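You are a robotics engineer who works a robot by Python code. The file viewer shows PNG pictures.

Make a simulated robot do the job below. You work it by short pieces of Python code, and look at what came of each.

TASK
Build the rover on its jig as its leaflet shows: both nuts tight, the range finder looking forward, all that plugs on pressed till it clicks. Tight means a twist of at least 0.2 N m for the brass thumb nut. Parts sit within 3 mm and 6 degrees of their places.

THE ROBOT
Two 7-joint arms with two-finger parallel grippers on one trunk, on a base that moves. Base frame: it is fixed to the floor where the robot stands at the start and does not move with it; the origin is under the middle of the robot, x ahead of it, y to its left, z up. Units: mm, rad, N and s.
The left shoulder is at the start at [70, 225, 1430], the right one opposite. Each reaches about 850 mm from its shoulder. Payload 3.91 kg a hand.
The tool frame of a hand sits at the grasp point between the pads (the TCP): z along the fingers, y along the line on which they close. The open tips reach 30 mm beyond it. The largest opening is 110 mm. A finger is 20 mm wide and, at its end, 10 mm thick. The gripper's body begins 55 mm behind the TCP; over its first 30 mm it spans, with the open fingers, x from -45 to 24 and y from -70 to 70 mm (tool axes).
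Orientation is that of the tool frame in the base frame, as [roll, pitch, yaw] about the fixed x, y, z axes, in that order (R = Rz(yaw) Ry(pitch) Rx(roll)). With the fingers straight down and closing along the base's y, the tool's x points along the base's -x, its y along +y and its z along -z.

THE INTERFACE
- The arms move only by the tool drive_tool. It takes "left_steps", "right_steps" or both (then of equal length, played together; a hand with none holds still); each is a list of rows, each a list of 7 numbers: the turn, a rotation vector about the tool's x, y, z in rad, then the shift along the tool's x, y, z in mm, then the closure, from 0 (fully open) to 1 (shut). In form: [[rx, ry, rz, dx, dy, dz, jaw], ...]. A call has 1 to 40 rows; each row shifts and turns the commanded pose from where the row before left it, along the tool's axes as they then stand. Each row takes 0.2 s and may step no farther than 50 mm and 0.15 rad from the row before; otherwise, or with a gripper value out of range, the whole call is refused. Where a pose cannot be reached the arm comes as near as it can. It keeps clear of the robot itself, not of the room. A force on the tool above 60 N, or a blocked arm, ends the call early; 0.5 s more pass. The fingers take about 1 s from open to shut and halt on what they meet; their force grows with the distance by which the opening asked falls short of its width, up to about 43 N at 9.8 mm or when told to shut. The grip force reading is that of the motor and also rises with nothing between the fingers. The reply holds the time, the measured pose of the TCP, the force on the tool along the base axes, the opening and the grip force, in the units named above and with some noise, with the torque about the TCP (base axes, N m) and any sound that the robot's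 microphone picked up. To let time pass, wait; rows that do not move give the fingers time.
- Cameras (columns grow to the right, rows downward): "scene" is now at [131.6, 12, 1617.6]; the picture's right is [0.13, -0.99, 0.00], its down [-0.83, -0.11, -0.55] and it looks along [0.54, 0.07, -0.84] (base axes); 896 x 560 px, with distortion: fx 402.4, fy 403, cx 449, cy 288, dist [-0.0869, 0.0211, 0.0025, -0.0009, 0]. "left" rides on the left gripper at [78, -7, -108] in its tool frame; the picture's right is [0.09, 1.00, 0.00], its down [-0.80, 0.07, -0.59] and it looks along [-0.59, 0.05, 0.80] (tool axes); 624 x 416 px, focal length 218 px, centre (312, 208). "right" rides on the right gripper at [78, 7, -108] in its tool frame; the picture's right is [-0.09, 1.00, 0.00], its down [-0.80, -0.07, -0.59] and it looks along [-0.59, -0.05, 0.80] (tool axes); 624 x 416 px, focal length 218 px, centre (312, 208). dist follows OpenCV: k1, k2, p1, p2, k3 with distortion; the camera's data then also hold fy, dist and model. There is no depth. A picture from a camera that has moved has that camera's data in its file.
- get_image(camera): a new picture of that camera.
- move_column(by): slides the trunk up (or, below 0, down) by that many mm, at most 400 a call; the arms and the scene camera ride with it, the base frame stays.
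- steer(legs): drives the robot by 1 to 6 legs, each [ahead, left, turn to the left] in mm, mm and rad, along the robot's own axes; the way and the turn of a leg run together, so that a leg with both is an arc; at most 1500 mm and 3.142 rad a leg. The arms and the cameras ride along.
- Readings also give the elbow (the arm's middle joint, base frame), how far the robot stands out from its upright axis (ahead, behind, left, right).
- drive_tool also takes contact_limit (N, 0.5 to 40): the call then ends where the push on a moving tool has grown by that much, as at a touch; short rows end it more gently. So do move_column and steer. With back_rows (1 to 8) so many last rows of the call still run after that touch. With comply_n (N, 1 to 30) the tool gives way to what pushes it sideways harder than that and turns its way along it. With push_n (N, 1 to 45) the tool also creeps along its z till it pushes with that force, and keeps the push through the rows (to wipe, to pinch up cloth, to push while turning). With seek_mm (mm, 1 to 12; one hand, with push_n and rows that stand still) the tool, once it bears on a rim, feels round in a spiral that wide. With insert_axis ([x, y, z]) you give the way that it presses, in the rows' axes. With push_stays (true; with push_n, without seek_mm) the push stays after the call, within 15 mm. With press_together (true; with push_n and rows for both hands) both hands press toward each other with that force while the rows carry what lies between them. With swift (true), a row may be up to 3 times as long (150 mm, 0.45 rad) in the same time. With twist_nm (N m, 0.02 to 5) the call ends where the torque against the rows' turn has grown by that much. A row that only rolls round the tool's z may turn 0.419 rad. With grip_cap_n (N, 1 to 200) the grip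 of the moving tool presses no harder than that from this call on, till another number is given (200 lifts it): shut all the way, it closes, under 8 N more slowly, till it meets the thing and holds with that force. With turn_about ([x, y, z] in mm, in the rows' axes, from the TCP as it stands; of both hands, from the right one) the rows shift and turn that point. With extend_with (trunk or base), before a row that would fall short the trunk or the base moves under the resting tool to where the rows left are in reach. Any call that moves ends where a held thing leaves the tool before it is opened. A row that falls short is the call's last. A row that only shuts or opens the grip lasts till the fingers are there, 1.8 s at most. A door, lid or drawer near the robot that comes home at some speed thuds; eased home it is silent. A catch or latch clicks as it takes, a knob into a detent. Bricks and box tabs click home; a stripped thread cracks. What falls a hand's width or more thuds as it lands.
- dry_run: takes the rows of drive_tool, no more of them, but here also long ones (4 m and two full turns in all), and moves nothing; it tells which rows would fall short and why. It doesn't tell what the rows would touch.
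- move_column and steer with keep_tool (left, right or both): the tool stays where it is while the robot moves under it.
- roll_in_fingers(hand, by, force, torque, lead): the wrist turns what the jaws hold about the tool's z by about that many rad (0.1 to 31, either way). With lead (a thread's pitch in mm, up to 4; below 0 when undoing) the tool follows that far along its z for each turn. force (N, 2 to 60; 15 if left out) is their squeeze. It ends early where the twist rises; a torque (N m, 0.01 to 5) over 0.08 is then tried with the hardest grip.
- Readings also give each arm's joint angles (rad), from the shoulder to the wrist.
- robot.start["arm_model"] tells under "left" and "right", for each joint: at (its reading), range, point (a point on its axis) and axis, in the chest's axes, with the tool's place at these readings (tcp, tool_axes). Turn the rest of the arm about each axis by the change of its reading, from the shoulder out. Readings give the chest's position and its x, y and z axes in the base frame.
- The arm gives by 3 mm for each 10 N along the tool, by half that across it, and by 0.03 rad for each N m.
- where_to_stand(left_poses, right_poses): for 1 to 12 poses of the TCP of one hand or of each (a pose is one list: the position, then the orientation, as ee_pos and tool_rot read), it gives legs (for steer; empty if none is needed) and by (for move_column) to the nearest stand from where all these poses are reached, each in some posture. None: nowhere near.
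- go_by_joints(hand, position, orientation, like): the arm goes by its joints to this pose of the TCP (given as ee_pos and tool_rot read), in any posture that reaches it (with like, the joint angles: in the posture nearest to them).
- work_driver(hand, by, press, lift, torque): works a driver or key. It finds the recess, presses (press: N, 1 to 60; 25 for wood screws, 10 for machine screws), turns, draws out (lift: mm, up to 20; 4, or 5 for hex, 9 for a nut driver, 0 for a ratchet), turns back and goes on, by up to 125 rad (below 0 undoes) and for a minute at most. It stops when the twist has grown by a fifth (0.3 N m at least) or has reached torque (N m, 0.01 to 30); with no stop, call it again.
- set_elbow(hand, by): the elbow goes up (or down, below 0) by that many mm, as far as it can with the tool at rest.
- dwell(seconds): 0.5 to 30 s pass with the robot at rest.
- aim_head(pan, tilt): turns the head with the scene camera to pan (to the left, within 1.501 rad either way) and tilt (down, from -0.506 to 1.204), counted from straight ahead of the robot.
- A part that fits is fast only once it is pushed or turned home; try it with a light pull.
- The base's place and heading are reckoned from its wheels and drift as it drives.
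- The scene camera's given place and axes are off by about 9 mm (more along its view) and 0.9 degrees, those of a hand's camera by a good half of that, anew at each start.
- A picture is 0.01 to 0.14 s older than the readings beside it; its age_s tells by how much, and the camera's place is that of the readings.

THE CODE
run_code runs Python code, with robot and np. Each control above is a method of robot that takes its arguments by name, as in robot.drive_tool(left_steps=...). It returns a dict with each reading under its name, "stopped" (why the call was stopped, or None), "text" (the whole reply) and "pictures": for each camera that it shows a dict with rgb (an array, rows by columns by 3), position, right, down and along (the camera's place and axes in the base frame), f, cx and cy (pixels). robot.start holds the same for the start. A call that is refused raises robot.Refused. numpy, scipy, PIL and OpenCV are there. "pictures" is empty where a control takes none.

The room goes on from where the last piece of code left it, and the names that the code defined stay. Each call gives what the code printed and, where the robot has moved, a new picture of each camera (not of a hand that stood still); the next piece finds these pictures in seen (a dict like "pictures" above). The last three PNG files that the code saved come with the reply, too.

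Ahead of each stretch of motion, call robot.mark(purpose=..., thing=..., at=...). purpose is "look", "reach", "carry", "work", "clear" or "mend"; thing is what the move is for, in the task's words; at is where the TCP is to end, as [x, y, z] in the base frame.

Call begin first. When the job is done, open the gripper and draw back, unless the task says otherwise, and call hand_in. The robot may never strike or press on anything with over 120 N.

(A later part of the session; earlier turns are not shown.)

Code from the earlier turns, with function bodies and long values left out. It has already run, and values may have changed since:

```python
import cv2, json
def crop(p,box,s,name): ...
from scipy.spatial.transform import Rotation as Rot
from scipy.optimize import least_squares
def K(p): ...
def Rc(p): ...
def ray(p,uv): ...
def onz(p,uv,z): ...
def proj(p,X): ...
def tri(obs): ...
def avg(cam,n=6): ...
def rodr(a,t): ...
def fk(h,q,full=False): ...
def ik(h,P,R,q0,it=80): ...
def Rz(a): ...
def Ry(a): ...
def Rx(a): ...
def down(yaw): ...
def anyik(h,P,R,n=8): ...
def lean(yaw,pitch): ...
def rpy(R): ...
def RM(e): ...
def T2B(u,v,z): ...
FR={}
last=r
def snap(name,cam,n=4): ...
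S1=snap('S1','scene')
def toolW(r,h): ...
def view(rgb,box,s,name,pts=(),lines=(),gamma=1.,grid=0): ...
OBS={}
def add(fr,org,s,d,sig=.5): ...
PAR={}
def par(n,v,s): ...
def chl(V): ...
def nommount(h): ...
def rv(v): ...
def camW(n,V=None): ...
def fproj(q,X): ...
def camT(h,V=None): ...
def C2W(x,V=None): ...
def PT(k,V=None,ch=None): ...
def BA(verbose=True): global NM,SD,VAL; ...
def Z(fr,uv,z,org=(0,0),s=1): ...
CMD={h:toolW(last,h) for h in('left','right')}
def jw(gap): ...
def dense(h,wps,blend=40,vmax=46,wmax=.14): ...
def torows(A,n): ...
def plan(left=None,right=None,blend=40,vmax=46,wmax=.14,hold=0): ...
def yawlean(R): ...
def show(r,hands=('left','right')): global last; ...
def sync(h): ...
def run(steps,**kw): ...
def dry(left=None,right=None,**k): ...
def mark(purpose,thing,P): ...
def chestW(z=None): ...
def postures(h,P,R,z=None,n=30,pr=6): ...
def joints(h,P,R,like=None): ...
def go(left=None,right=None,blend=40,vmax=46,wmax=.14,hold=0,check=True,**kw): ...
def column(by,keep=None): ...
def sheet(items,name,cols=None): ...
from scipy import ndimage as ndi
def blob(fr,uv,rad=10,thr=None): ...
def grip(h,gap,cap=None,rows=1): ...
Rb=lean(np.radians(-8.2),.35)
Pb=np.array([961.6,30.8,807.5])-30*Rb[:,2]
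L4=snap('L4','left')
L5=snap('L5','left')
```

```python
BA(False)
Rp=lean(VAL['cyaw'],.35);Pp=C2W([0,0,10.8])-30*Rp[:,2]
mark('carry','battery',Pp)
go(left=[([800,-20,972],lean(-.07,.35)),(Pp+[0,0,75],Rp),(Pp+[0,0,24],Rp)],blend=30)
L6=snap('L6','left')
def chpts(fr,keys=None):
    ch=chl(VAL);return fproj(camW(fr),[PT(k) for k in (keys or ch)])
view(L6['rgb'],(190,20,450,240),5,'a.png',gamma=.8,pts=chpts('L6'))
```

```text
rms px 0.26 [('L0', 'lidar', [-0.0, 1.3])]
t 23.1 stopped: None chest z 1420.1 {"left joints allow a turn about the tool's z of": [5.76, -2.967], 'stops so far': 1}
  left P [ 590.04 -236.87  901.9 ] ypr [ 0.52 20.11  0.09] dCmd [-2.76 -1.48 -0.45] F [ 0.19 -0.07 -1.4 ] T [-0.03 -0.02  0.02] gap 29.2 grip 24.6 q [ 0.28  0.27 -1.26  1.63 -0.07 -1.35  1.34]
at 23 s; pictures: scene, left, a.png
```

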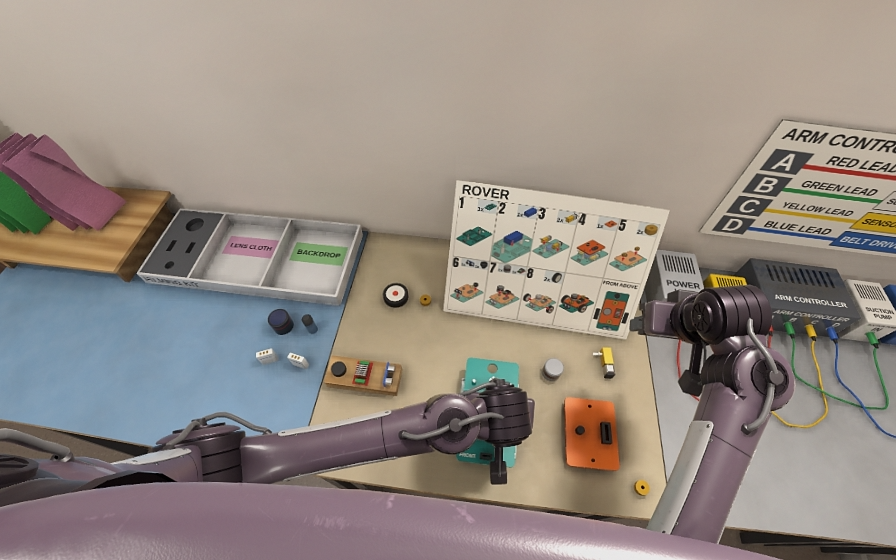

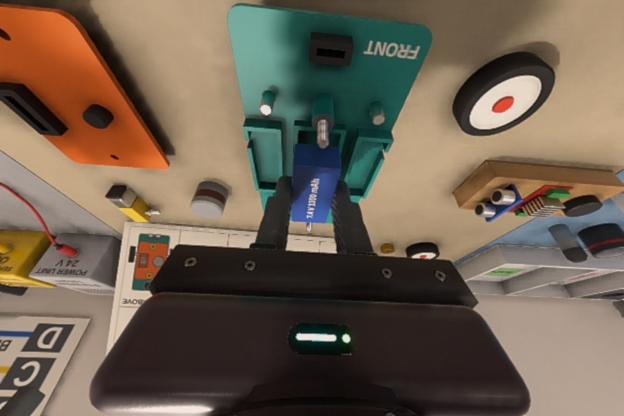

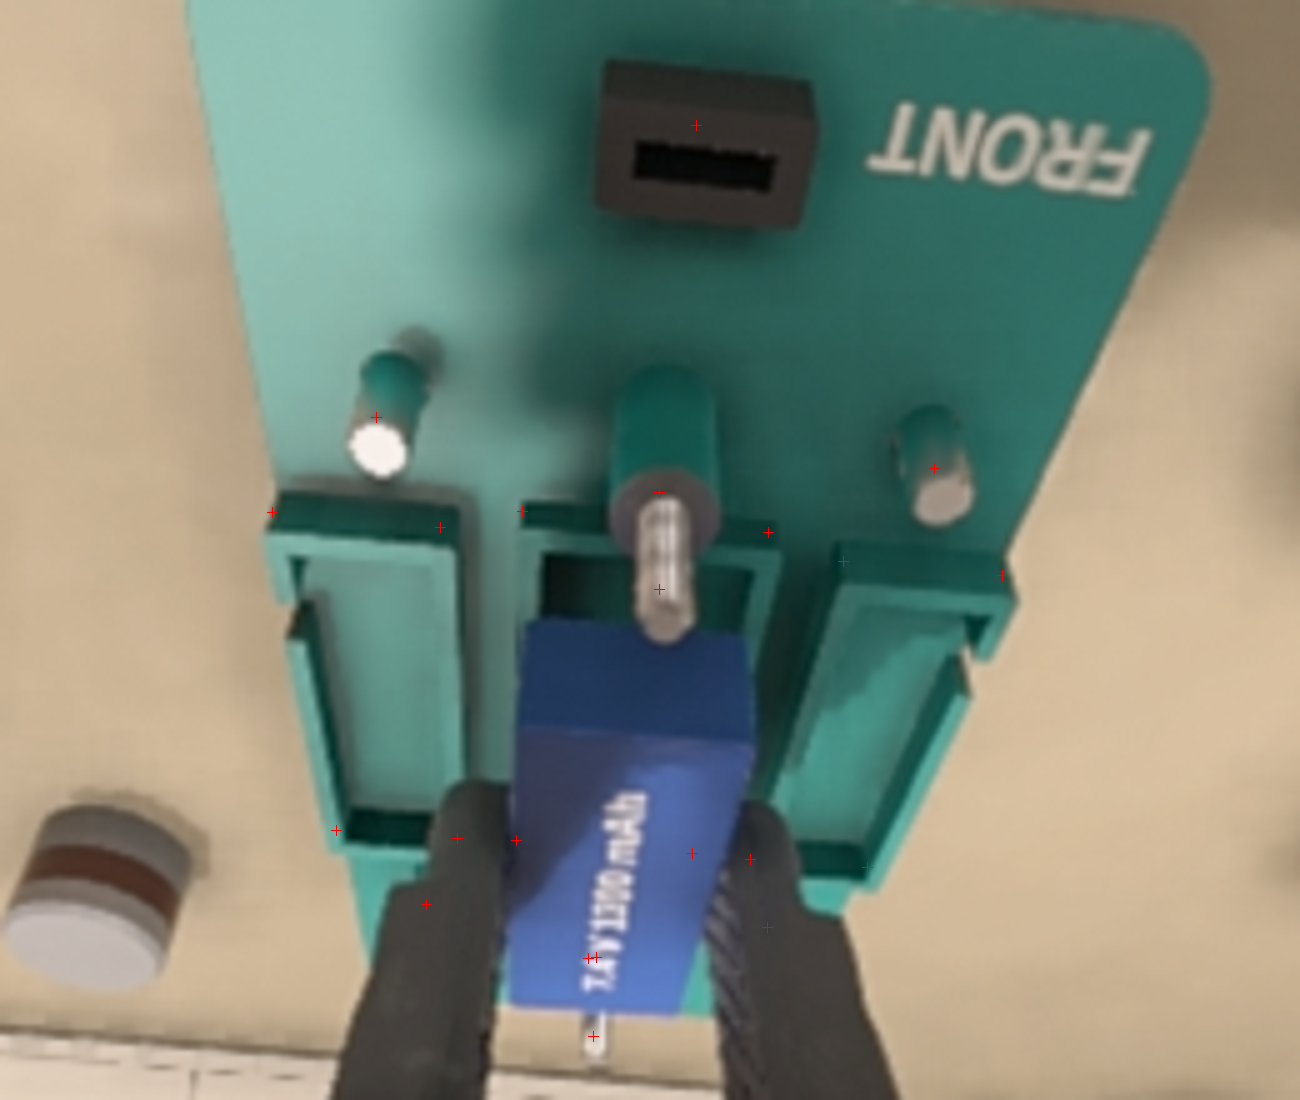

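```python
add('L6',(190,20),5,dict(sock=(704,166),pFR=(379,450),pFL=(943,499),shF=(665,519),tipF=(665,618),tipR=(595,1053),bFR=(530,542),bFL=(767,561),rFo=(278,545),rFi=(445,557),lFi=(843,594),lFo=(999,607),rRo=(339,848),lRo=(868,883),lidar=(86,948)),.4)
view(L6['rgb'],(0,20,240,260),5,'a.png',gamma=.8,pts=chpts('L6',['dkF','dkR','dkPeg','m2a','m2b','m2c','m2d','lfR','g1','g2']))
view(L6['rgb'],(370,40,624,280),5,'b.png',gamma=.7,pts=chpts('L6',['wheel1','caster','nut1','wheel2']))
BA()
```

```text
rms px 0.28 [('L0', 'lidar', [-0.2, 1.2])]
cu=603.4(0.6) cv=-234.7(0.3) cz=841.2(1.2) shx=52.2(0.2) shz=22.3(1.1) tipz=40.0(1.0) pFx=-51.9(0.4) pRx=52.1(0.4) py=35.2(0.2) pz=12.7(1.0) sockx=-83.7(0.4) sockz=7.3(1.3) holex=88.1(0.6) bF=-36.2(0.4) bR=36.7(0.4) by=16.9(0.2) bz=6.9(1.1) mF=-33.7(0.3) mR=34.7(0.3) mi=28.3(0.2) mo=51.2(0.2) mz=8.9(1.0) cyaw=0.0132(0.0017) gw=9.1(0.1) gz=29.8(0.7) gx=0.0025(0.1990) sx=22.6(1.5) sz=-61.7(1.3) sy1=25.0(0.6) sy2=45.4(1.0) scene_t0=0.4(2.1) scene_r0=0.0029(0.0027) scene_t1=-1.9(2.3) scene_r1=0.0044(0.0025) scene_t2=3.0(1.3) scene_r2=-0.0070(0.0019) left_t0=-1.1(0.3) left_r0=-0.0016(0.0018) left_t1=-5.8(0.6) left_r1=0.0065(0.0014) left_t2=-8.8(0.6) left_r2=0.0018(0.0011) right_t0=-5.5(0.2) right_r0=-0.0042(0.0021) right_t1=-3.6(0.6) right_r1=-0.0012(0.0013) right_t2=-5.4(0.6) right_r2=0.0049(0.0012) st0x=3.5(0.9) st0y=-3.2(1.5) st0a=0.0058(0.0021)
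nut2 [ 508.17 -530.26  812.62] [0.83 1.83 2.31]
dkF [ 544.47 -438.12  816.88] [0.79 1.28 2.27]
dkR [ 648.04 -436.4   815.16] [0.65 0.42 1.15]
dkPeg [ 592.21 -408.62  838.94] [2.69 3.42 9.26]
lidar [ 717.03 -361.18  828.51] [0.64 0.42 0.86]
wheel1 [553.46 -95.89 814.95] [0.75 0.65 1.6 ]
caster [649.09  77.82 832.39] [0.8  0.69 1.36]
nut1 [851.23 -66.81 811.64] [0.58 0.54 0.98]
wheel2 [854.09   4.26 816.84] [0.75 0.52 1.7 ]
BNRb [925.18  20.91 798.42] [1.28 0.42 1.8 ]
BNLb [929.13  49.57 798.54] [1.36 0.39 1.85]
BNR [925.05  20.33 817.87] [1.18 0.41 1.5 ]
BNL [928.79  49.68 818.39] [1.23 0.37 1.51]
BFR [991.03  11.28 818.2 ] [1.43 0.46 1.28]
BFL [995.1   40.39 818.1 ] [1.45 0.42 1.28]
m2a [ 747.07 -491.78  817.77] [1.72 0.54 2.11]
m2b [ 746.46 -472.09  818.25] [1.69 0.53 2.08]
m2c [ 784.06 -469.48  818.05] [2.03 0.6  2.12]
m2d [ 784.51 -488.58  818.76] [2.05 0.59 2.12]
g1 [ 825.1  -443.    809.92] [1.11 0.85 1.38]
g2 [ 826.59 -362.43  810.5 ] [1.02 0.65 1.08]
g3 [ 829.73 -281.25  810.2 ] [0.93 0.72 1.05]
g4 [ 831.98 -200.99  810.35] [0.89 0.83 1.06]
lfR [ 818.59 -532.29  802.18] [1.22 1.05 1.51]
lfL [ 832.   -111.82  804.02] [0.96 0.96 1.35]
at 23 s; pictures: a.png, b.png
```

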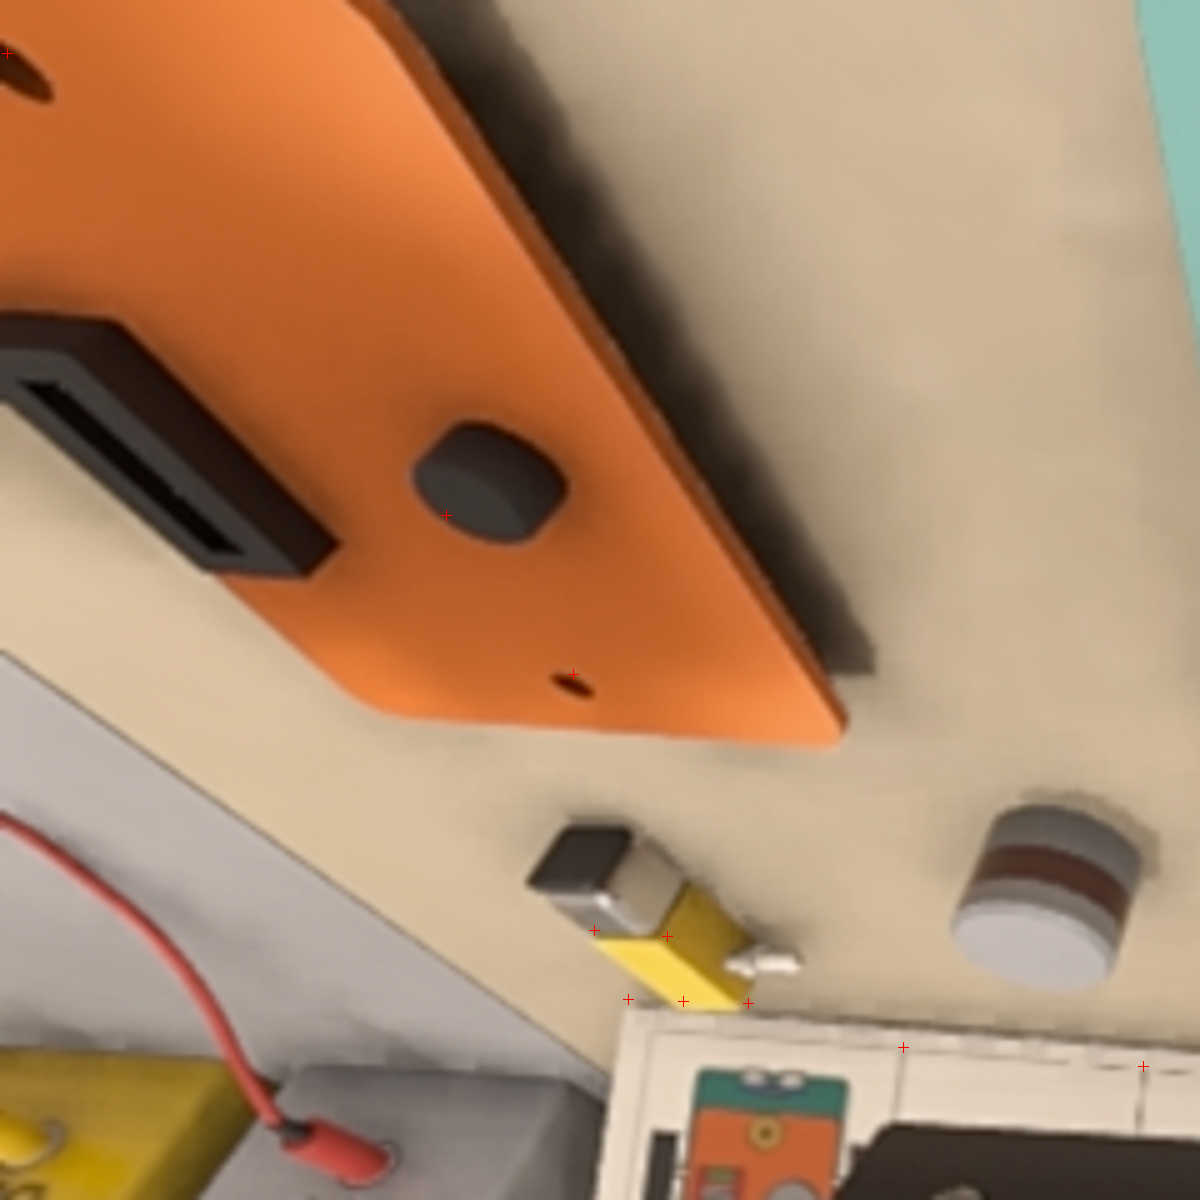

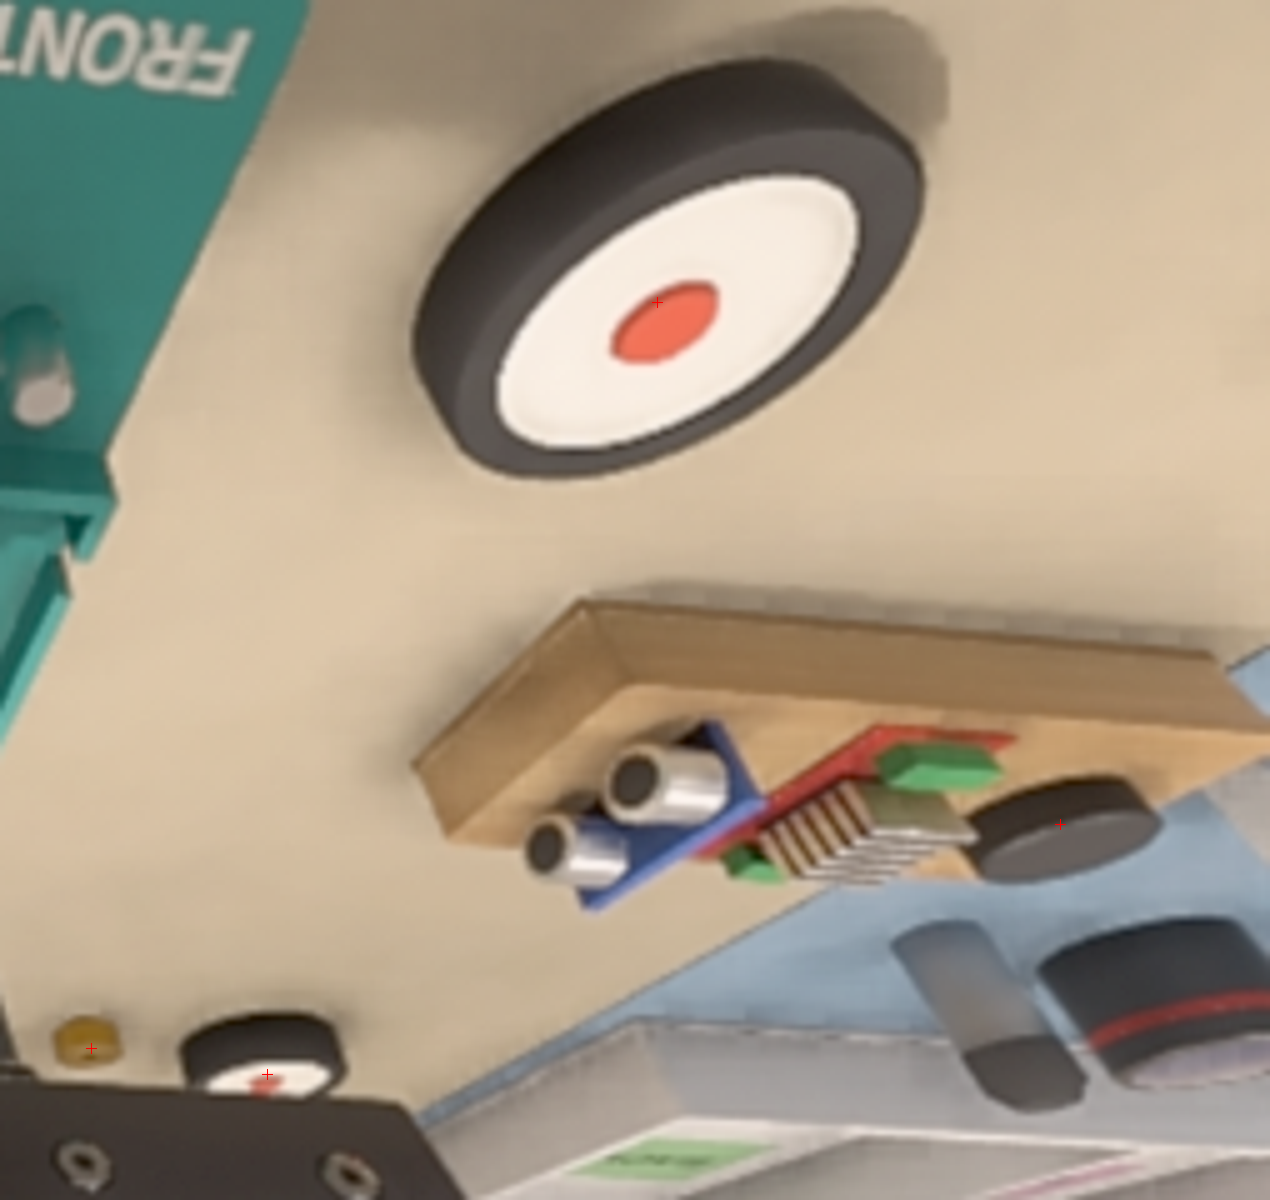

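```python
add('L6',(0,20),5,dict(dkR=(572,685),dkPeg=(465,502),m2a=(594,938),m2b=(661,937),m2c=(746,1011),m2d=(678,1009),lfR=(625,1008),g1=(903,1050),g2=(1144,1070)))
add('L6',(370,40),5,dict(wheel1=(667,327),caster=(1066,845),nut1=(88,1054),wheel2=(266,1086)))
BA()
def toolC(fr):
    h=FR[fr][0];w=camW(fr);t=camT(h);R=Rc(w).T@Rc(t);return w['position']-R@t['position'],R
def pnp(fr,M,uv,X0,R0,sig=(5,5,5,.1,.1,.1),px=.4):
    q=camW(fr);M=np.array(M,float)
    f=lambda x:np.r_[((fproj(q,M@(rv(x[3:])@R0).T+X0+x[:3])-uv)/px).ravel(),x/np.array(sig)]
    s=least_squares(f,np.zeros(6));X=X0+s.x[:3];R=rv(s.x[3:])@R0
    print('pnp',X,np.degrees(Rot.from_matrix(R).as_euler('ZYX')),'res',(s.fun[:-6]*px).round(1),'sd',np.sqrt(np.diag(np.linalg.inv(s.jac.T@s.jac))));return X,R
a,b,c=33.4,14.8,19.8
uv=np.array([(528,166),(836,191),(510,315),(847,346),(503,706),(739,722)])/7+[220,120]
X,R=pnp('L6',[(-a,-b,0),(-a,b,0),(-a,-b,c),(-a,b,c),(a,-b,c),(a,b,c)],uv,C2W([0,0,22]),np.eye(3))
print(toolC('L6')[0],yawlean(toolC('L6')[1]),C2W([0,0,0]),np.degrees(VAL['cyaw']))
for n in FR:
    if FR[n][0]!='scene' and n[1]!='0': print(n,toolC(n)[0]-toolW(FR[n][2],FR[n][0])[0],[round(VAL.get(f'{n}_t{i}',0),2) for i in range(3)],[round(1e3*VAL.get(f'{n}_r{i}',0),2) for i in range(3)])
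```

```text
rms px 0.3 [('R1', 'caster', [1.2, -0.3]), ('R0', 'sock', [0.4, 1.2])]
cu=603.4(0.5) cv=-234.6(0.3) cz=841.2(1.2) shx=52.2(0.2) shz=22.3(1.1) tipz=39.9(1.0) pFx=-51.9(0.4) pRx=52.1(0.4) py=35.1(0.2) pz=12.8(1.0) sockx=-83.7(0.4) sockz=7.8(1.3) holex=88.1(0.6) bF=-36.2(0.4) bR=36.6(0.4) by=16.9(0.2) bz=7.0(1.1) mF=-33.7(0.3) mR=34.7(0.3) mi=28.2(0.2) mo=51.1(0.2) mz=8.9(1.0) cyaw=0.0134(0.0016) gw=9.1(0.1) gz=29.9(0.6) gx=0.0234(0.1994) sx=22.9(1.4) sz=-61.9(1.3) sy1=24.9(0.6) sy2=45.2(1.0) scene_t0=0.3(2.0) scene_r0=0.0016(0.0027) scene_t1=-3.1(2.3) scene_r1=0.0046(0.0024) scene_t2=2.4(1.2) scene_r2=-0.0066(0.0018) left_t0=-1.1(0.3) left_r0=-0.0023(0.0017) left_t1=-6.0(0.5) left_r1=0.0062(0.0012) left_t2=-8.8(0.6) left_r2=0.0014(0.0010) right_t0=-5.5(0.2) right_r0=-0.0041(0.0020) right_t1=-3.6(0.6) right_r1=-0.0012(0.0013) right_t2=-5.4(0.6) right_r2=0.0052(0.0012) st0x=3.3(0.9) st0y=-3.1(1.5) st0a=0.0060(0.0020)
nut2 [ 508.08 -530.21  812.89] [0.8  1.82 2.28]
dkF [ 544.35 -438.24  816.94] [0.77 1.27 2.26]
dkR [ 647.75 -436.56  815.75] [0.59 0.39 0.95]
dkPeg [ 594.22 -413.07  828.41] [0.88 0.99 1.42]
lidar [ 717.07 -361.11  828.43] [0.62 0.4  0.85]
wheel1 [552.83 -95.55 815.98] [0.63 0.64 1.13]
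caster [648.53  77.96 833.39] [0.69 0.68 1.05]
nut1 [851.32 -66.92 811.44] [0.56 0.49 0.89]
wheel2 [853.87   4.39 817.67] [0.62 0.43 1.17]
BNRb [925.3   20.87 798.3 ] [1.26 0.41 1.76]
BNLb [929.25  49.54 798.42] [1.33 0.39 1.82]
BNR [925.16  20.29 817.76] [1.16 0.41 1.47]
BNL [928.9   49.67 818.27] [1.21 0.37 1.48]
BFR [991.13  11.25 818.18] [1.41 0.46 1.26]
BFL [995.2   40.37 818.07] [1.44 0.42 1.27]
m2a [ 747.07 -491.78  817.59] [0.96 0.53 1.11]
m2b [ 745.64 -472.35  818.54] [0.96 0.5  1.15]
m2c [ 783.62 -469.54  818.32] [1.1  0.54 1.12]
m2d [ 783.62 -488.66  819.39] [1.13 0.57 1.13]
g1 [ 825.3  -443.11  808.92] [1.08 0.74 1.17]
g2 [ 826.81 -362.28  809.86] [0.98 0.56 1.01]
g3 [ 829.75 -281.25  810.02] [0.91 0.7  1.03]
g4 [ 832.   -200.99  810.19] [0.88 0.8  1.05]
lfR [ 818.55 -532.31  802.28] [1.16 0.93 1.23]
lfL [ 832.04 -111.81  803.8 ] [0.95 0.94 1.33]
pnp [ 601.85 -236.11  863.22] [ 0.58 -0.66  0.26] res [-0.2 -0.1  0.1  0.3  0.1  0.1 -0.1 -0.3 -0.2 -0.1  0.2  0. ] sd [0.67 0.21 0.54 0.01 0.01 0.  ]
[ 591.02 -236.74  901.97] [ 0.62 20.04  0.09] [ 603.4  -234.62  841.2 ] 0.7700180202179367
L1 [ 0.74 -0.6  -0.59] [np.float64(-0.13), np.float64(-0.22), np.float64(0.06)] [np.float64(1.39), np.float64(-1.16), np.float64(-0.08)]
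R1 [ 1.29 -0.54  0.02] [np.float64(0.19), np.float64(0.42), np.float64(0.45)] [np.float64(-0.73), np.float64(1.89), np.float64(0.77)]
L2 [-0.9   0.28 -0.1 ] [np.float64(-0.03), np.float64(0.09), np.float64(-0.04)] [np.float64(0.21), np.float64(0.3), np.float64(0.19)]
R2 [-1.27  1.11  0.53] [np.float64(0.04), np.float64(-0.08), np.float64(-0.0)] [np.float64(0.02), np.float64(-0.57), np.float64(-0.42)]
R3 [0.17 0.19 0.31] [np.float64(0.14), np.float64(0.13), np.float64(-0.03)] [np.float64(-0.22), np.float64(0.16), np.float64(0.05)]
L3 [-0.52 -0.92  0.07] [np.float64(0.06), np.float64(-0.4), np.float64(0.23)] [np.float64(-0.54), np.float64(-0.57), np.float64(-0.46)]
L4 [ 0.06 -0.72 -0.33] [np.float64(0.11), np.float64(0.05), np.float64(-0.07)] [np.float64(-0.0), np.float64(0.07), np.float64(-0.06)]
L5 [0.64 1.57 0.42] [0, 0, 0] [0.0, 0.0, 0.0]
L6 [0.98 0.13 0.07] [np.float64(-0.67), np.float64(0.0), np.float64(-1.3)] [np.float64(0.75), np.float64(0.68), np.float64(-0.4)]
at 23 s; pictures: none, as the robot has not moved
```

```python
def loosen():
    for f in FR:
        for i in range(3):
            par(f'{f}_t{i}',0,.8);par(f'{f}_r{i}',0,.002);PAR[f'{f}_t{i}'][2]=.8 if f[0]!='S' else .5;PAR[f'{f}_r{i}'][2]=.002 if f[0]!='S' else .0012
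    for f in FR:
        if not any(k[0]==f for k in OBS):
            for i in range(3): PAR.pop(f'{f}_t{i}');PAR.pop(f'{f}_r{i}')
loosen();BA(False)
X,R=pnp('L6',[(-a,-b,0),(-a,b,0),(-a,-b,c),(-a,b,c),(a,-b,c),(a,b,c)],uv,C2W([0,0,22]),np.eye(3))
d=C2W([.2,0,0])-X;print(d)
assert np.abs(d[:2]).max()<3
P=CMD['left'][0]
r=go(left=[(P+[d[0],d[1],-7],),(P+d+[0,0,-1.5],)],vmax=4,blend=2,contact_limit=3)
L7=snap('L7','left')
view(L7['rgb'],(220,90,420,240),6,'a.png',gamma=.8,pts=chpts('L7'))
```

```text
rms px 0.29 [('R1', 'lRi', [-1.2, 0.3]), ('L6', 'm2b', [0.4, 1.1])]
pnp [ 601.6  -235.94  862.65] [ 0.55 -0.77  0.29] res [-0.2 -0.1  0.1  0.3  0.1  0.1 -0.1 -0.3 -0.2 -0.1  0.2  0. ] sd [0.67 0.21 0.53 0.01 0.01 0.  ]
[  1.83   1.5  -21.87]
t 25.3 stopped: stopped in row 8 (left hand): the force on the tool changed by as much as was asked; the commanded pose now lies on the row's line, as far along as the tool got chest z 1420.3 {"left joints allow a turn about the tool's z of": [5.236, -2.618], 'stops so far': 1, 'stopped in row 8 (left hand)': "the force on the tool changed by as much as was asked; the commanded pose now lies on the row's line, as far along as the tool got"}
  left P [ 592.98 -233.15  882.5 ] ypr [ 0.52 20.11  0.09] dCmd [-1.65  0.74  3.52] F [-0.15 -1.01 -1.  ] T [-0.   -0.04  0.03] gap 29.2 grip 23.9 q [ 0.3   0.27 -1.28  1.57 -0.09 -1.29  1.38]
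at 25 s; pictures: scene, left, a.png
```

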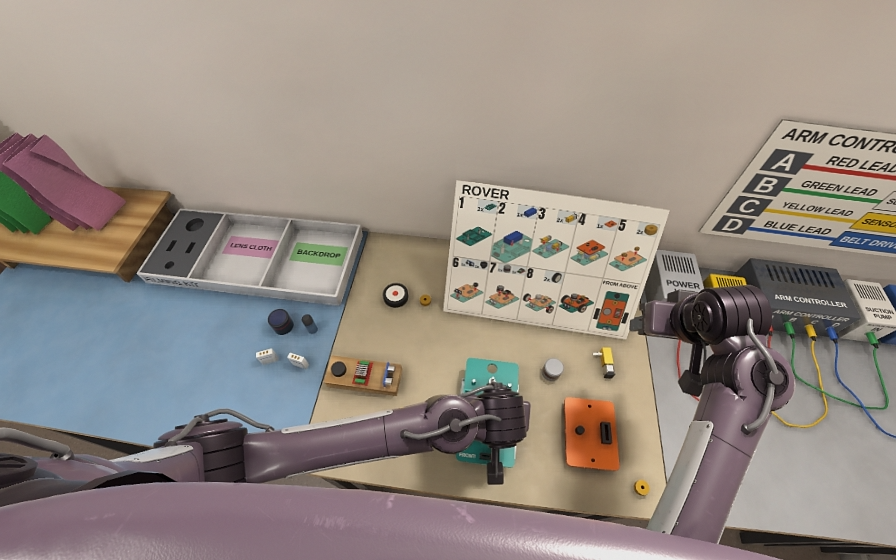

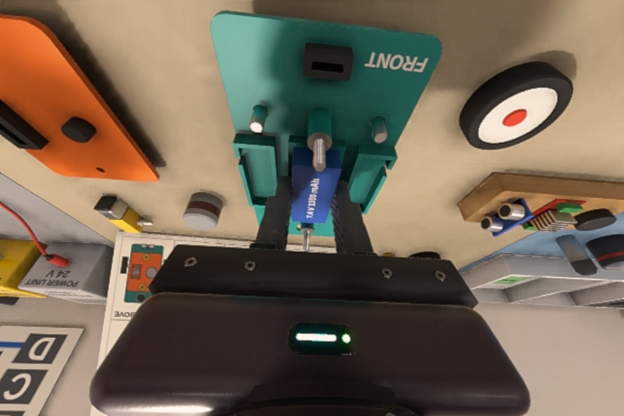

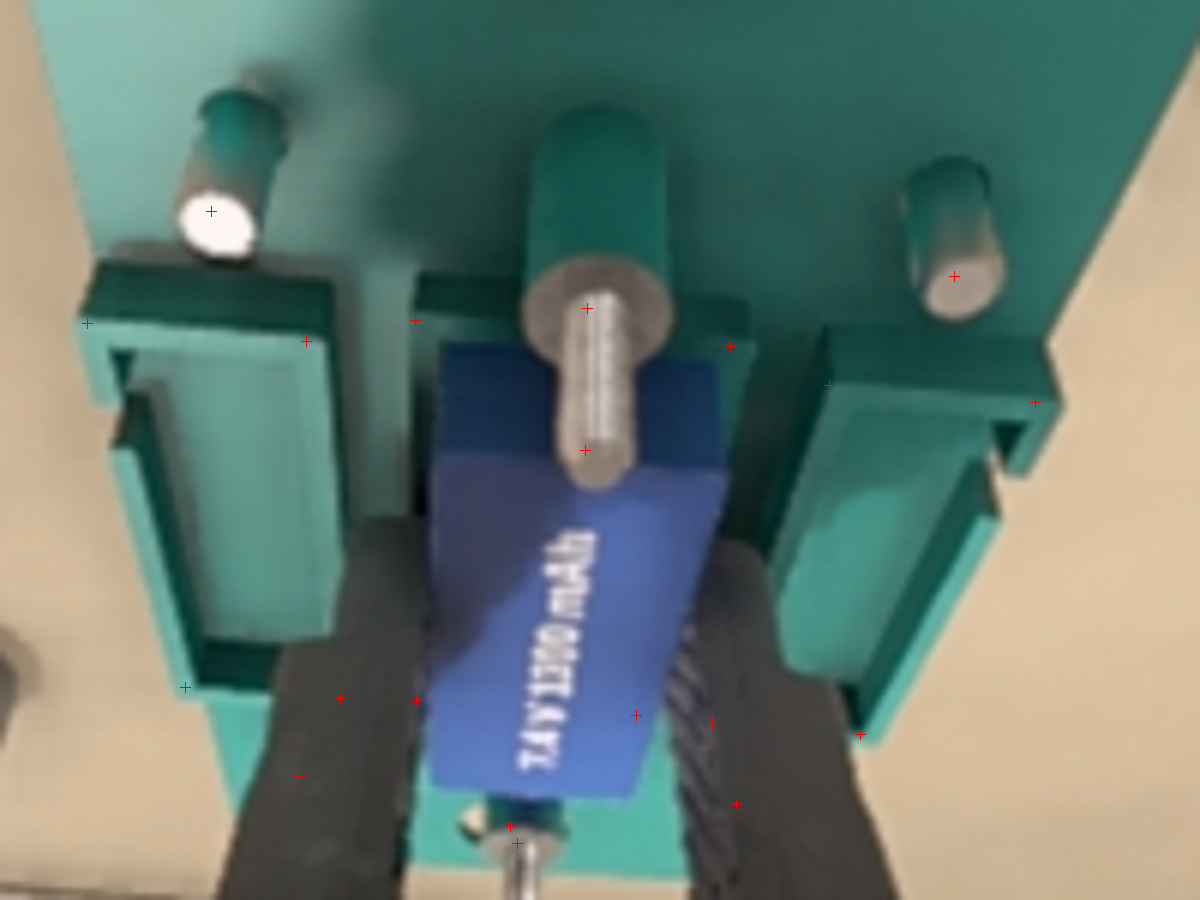

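```python
add('L7',(220,90),6,dict(pFR=(217,224),pFL=(963,287),shF=(598,318),tipF=(597,463),shR=(524,848),bFR=(425,332),bFL=(738,355),rFo=(95,333),rFi=(316,348),lFi=(841,396),lFo=(1044,412),rRo=(190,694),lRo=(868,738)),.4)
add('L7',(0,0),1,dict(wheel1=blob('L7',(515,117),18)+[.3,.8],dkR=blob('L7',(101,170),6)),.6)
loosen();BA(False)
m1=[Z('S1',uv,819,(310,330),6) for uv in[(133,640),(240,585),(259,622),(152,680)]]
f1=(m1[1]+m1[2])/2;r1=(m1[0]+m1[3])/2;y1=np.arctan2(*(f1-r1)[1::-1]);g1=f1-27*Rz(y1)[:,0];print(g1,np.degrees(y1))
f2=(PT('m2c')+PT('m2d'))/2;r2=(PT('m2a')+PT('m2b'))/2;y2=np.arctan2(*(f2-r2)[1::-1]);g2=f2-27*Rz(y2)[:,0];print(g2,np.degrees(y2))
P=CMD['left'][0]
mark('clear','battery',P+[0,0,50])
grip('left',35)
L8=snap('L8','left',2)
mark('reach','motors',[g1[0],g1[1],839])
go(left=[(P+[0,0,60],None,37),([g1[0]+20,g1[1]-80,935],down(y1*.8),46),([g1[0],g1[1],875],down(y1),46)],right=[([g2[0],g2[1],875],down(y2),46)],blend=30)
L9=snap('L9','left');R9=snap('R9','right');S9=snap('S9','scene')
sheet([('L9',(265,70,365,210),7,dict(gamma=.8)),('R9',(265,70,365,210),7,dict(gamma=.8))],'a.png')
sheet([('L8',(260,100,380,240),5,dict(gamma=.8)),('S9',(430,345,550,485),5)],'b.png')
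```

```text
rms px 0.29 [('R1', 'lRi', [-1.2, 0.3])]
[521.81  48.01 819.  ] -52.50100820408479
[ 756.71 -481.08  818.59] 4.536666973424561
t 26.2 stopped: None chest z 1420.3 {'left_mean force': [0.35, -1.03, -0.22], 'right_mean force': [-0.1, 0.06, 0.03], "left joints allow a turn about the tool's z of": [5.236, -2.618], 'stops so far': 1}
  left P [ 593.06 -235.3   883.1 ] ypr [ 0.63 19.94  0.03] dCmd [ 0.08 -2.15  0.6 ] F [ 0.46 -0.8  -1.2 ] T [-0.02  0.02 -0.06] gap 33.9 grip 0.1 q [ 0.3   0.27 -1.28  1.57 -0.09 -1.29  1.38]
t 29.4 stopped: None chest z 1421.2 {"left joints allow a turn about the tool's z of": [4.189, -3.491], "right joints allow a turn about the tool's z of": [3.665, -5.411], 'stops so far': 1}
  left P [522.43  44.99 876.  ] ypr [-52.55  -0.     0.09] dCmd [ 0.61 -3.02  1.  ] F [-2.4  -2.54 13.6 ] T [ 0.05 -0.06 -0.1 ] gap 45.7 grip 0.2 q [-0.42  0.23  0.07  1.84 -1.04 -1.29  0.13]
  right P [ 756.04 -481.36  876.2 ] ypr [4.58 0.06 0.21] dCmd [-0.67 -0.28  1.2 ] F [-1.1   0.18  0.3 ] T [-0.   -0.03 -0.01] gap 47.3 grip 0.1 q [ 0.27  0.11  0.14  1.15 -0.46 -1.41  0.21]
at 29 s; pictures: scene, right, left, a.png, b.png
```

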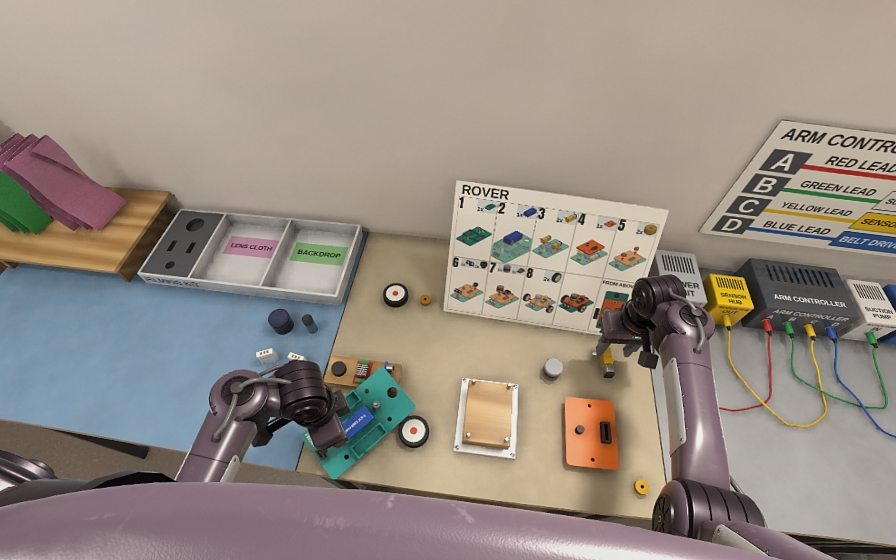

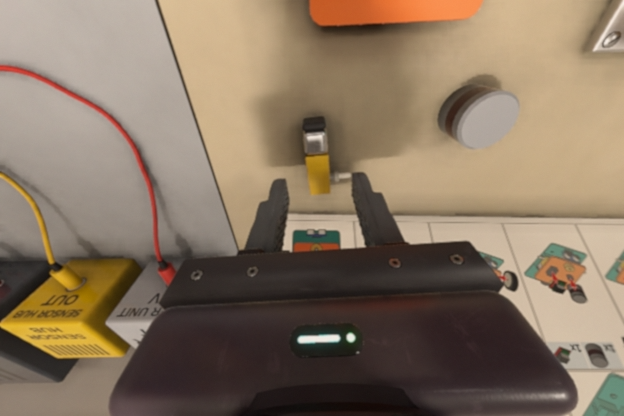

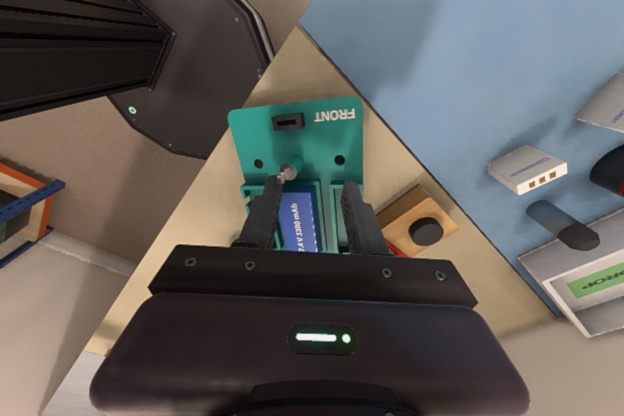

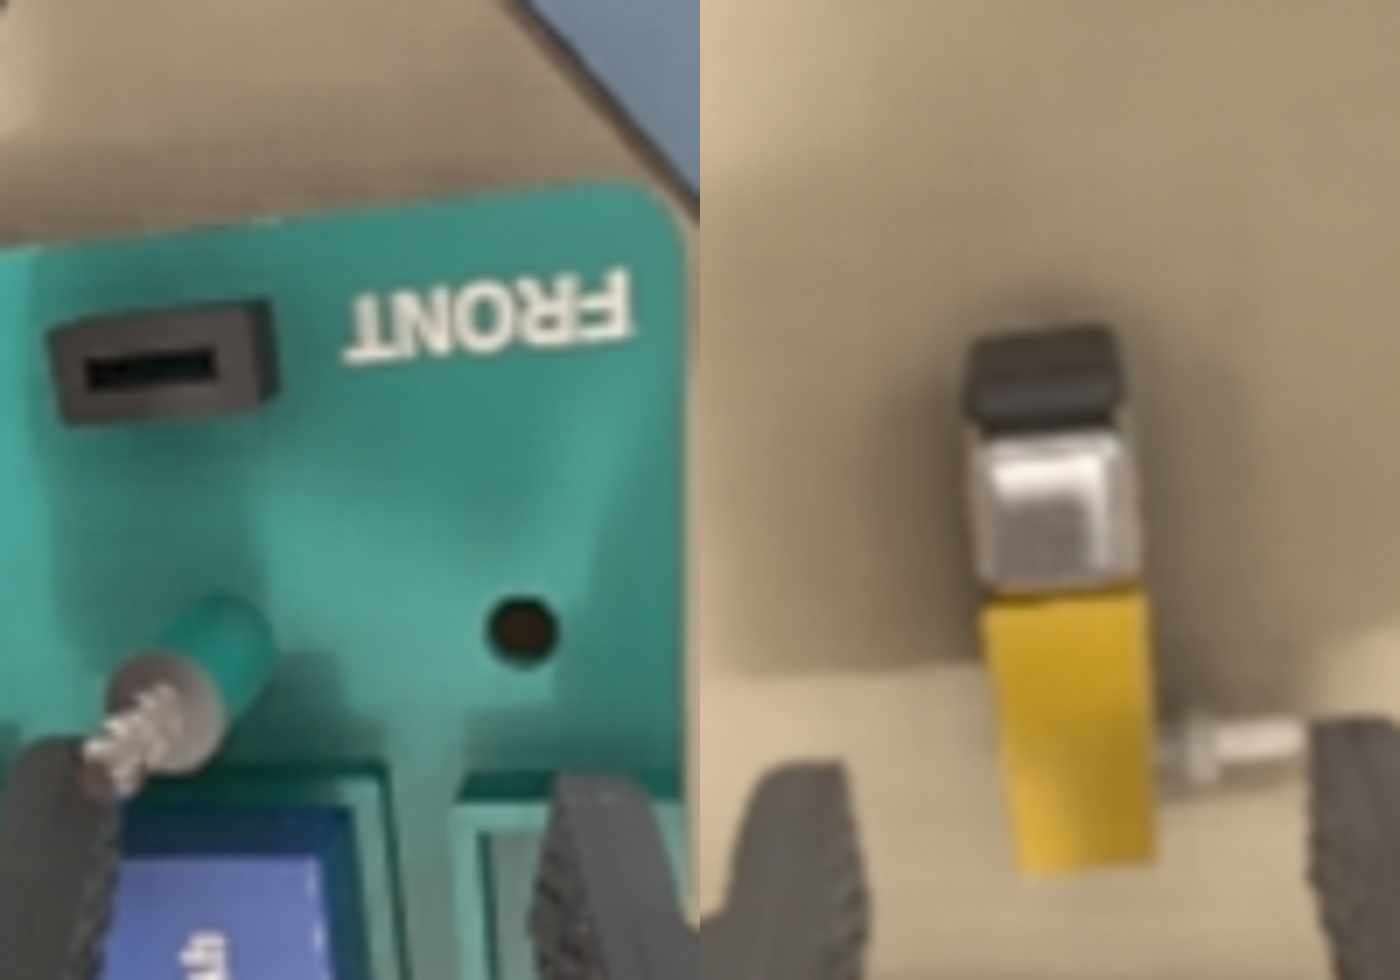

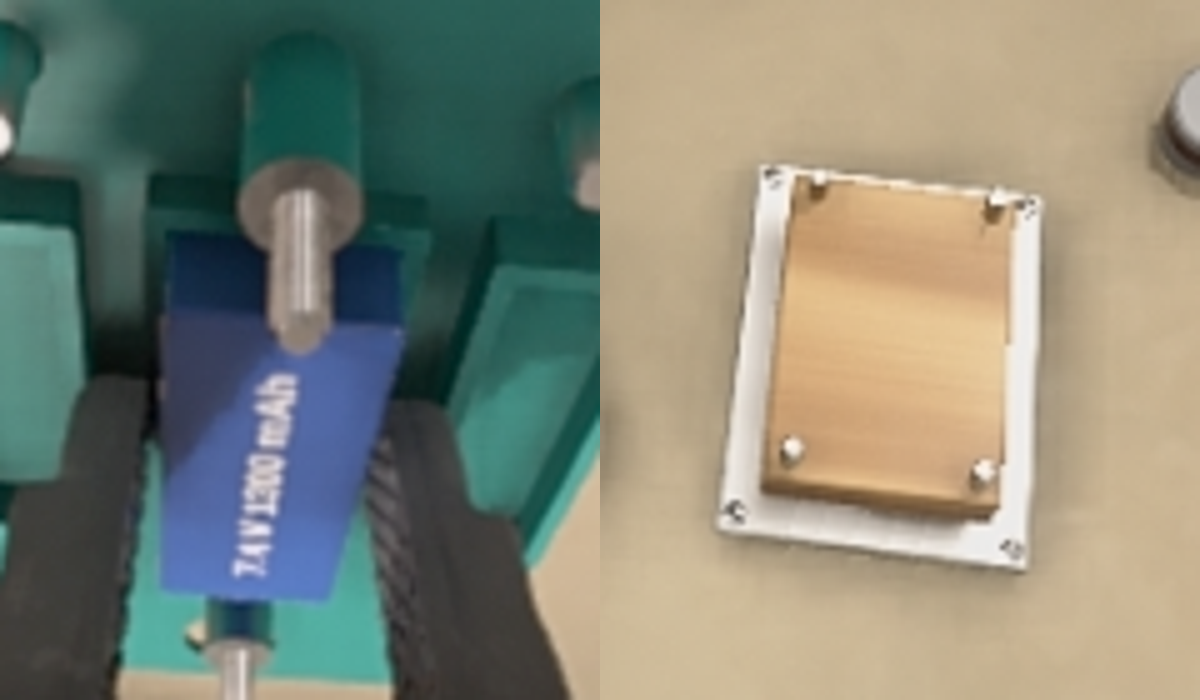

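```python
print(last['text'])
view(S9['rgb'],(280,335,450,490),7,'a.png',gamma=.8)
view(L9['rgb'],(200,70,480,270),5,'b.png',gamma=.75)
view(S1['rgb'],(280,335,450,490),7,'c.png',gamma=.8)
```

```text
t: 29.4
left_ee_pos: [476.3, 219.3, 876.0]
left_tool_rot: [3.14, 0.0, 2.57]
left_wrist_force: [-1.4, -3.2, 13.6]
left_ft_torque: [0.07, -0.04, -0.1]
left_finger_gap: 45.7
left_grasp_force: 0.2
left_joint angles: [-0.417, 0.232, 0.07, 1.841, -1.038, -1.292, 0.127]
left_elbow: [159.5, 162.9, 1145.3]
right_ee_pos: [874.4, -196.8, 876.2]
right_tool_rot: [3.138, 0.001, -2.716]
right_wrist_force: [-1.1, -0.2, 0.3]
right_ft_torque: [0.01, -0.03, -0.01]
right_finger_gap: 47.3
right_grasp_force: 0.1
right_joint angles: [0.272, 0.112, 0.141, 1.145, -0.459, -1.41, 0.215]
right_elbow: [536.5, -289.5, 1139.5]
left joints allow a turn about the tool's z of: [4.189, -3.491]
right joints allow a turn about the tool's z of: [3.665, -5.411]
trunk travel left (down, up): [-915.0, 25.0]
robot x, y, heading: [289.8, -100.4, 0.357]
stands out: [563.0, 265.0, 357.0, 359.0]
chest position: [291.7, -104.1, 1421.2]
chest axes: [[0.9381, 0.3465, -0.0014], [-0.3465, 0.9381, 0.001], [0.0017, -0.0005, 1.0]]
head pan, tilt: [0.129, 0.988]
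stops so far: 1
at 29 s; pictures: a.png, b.png, c.png
```

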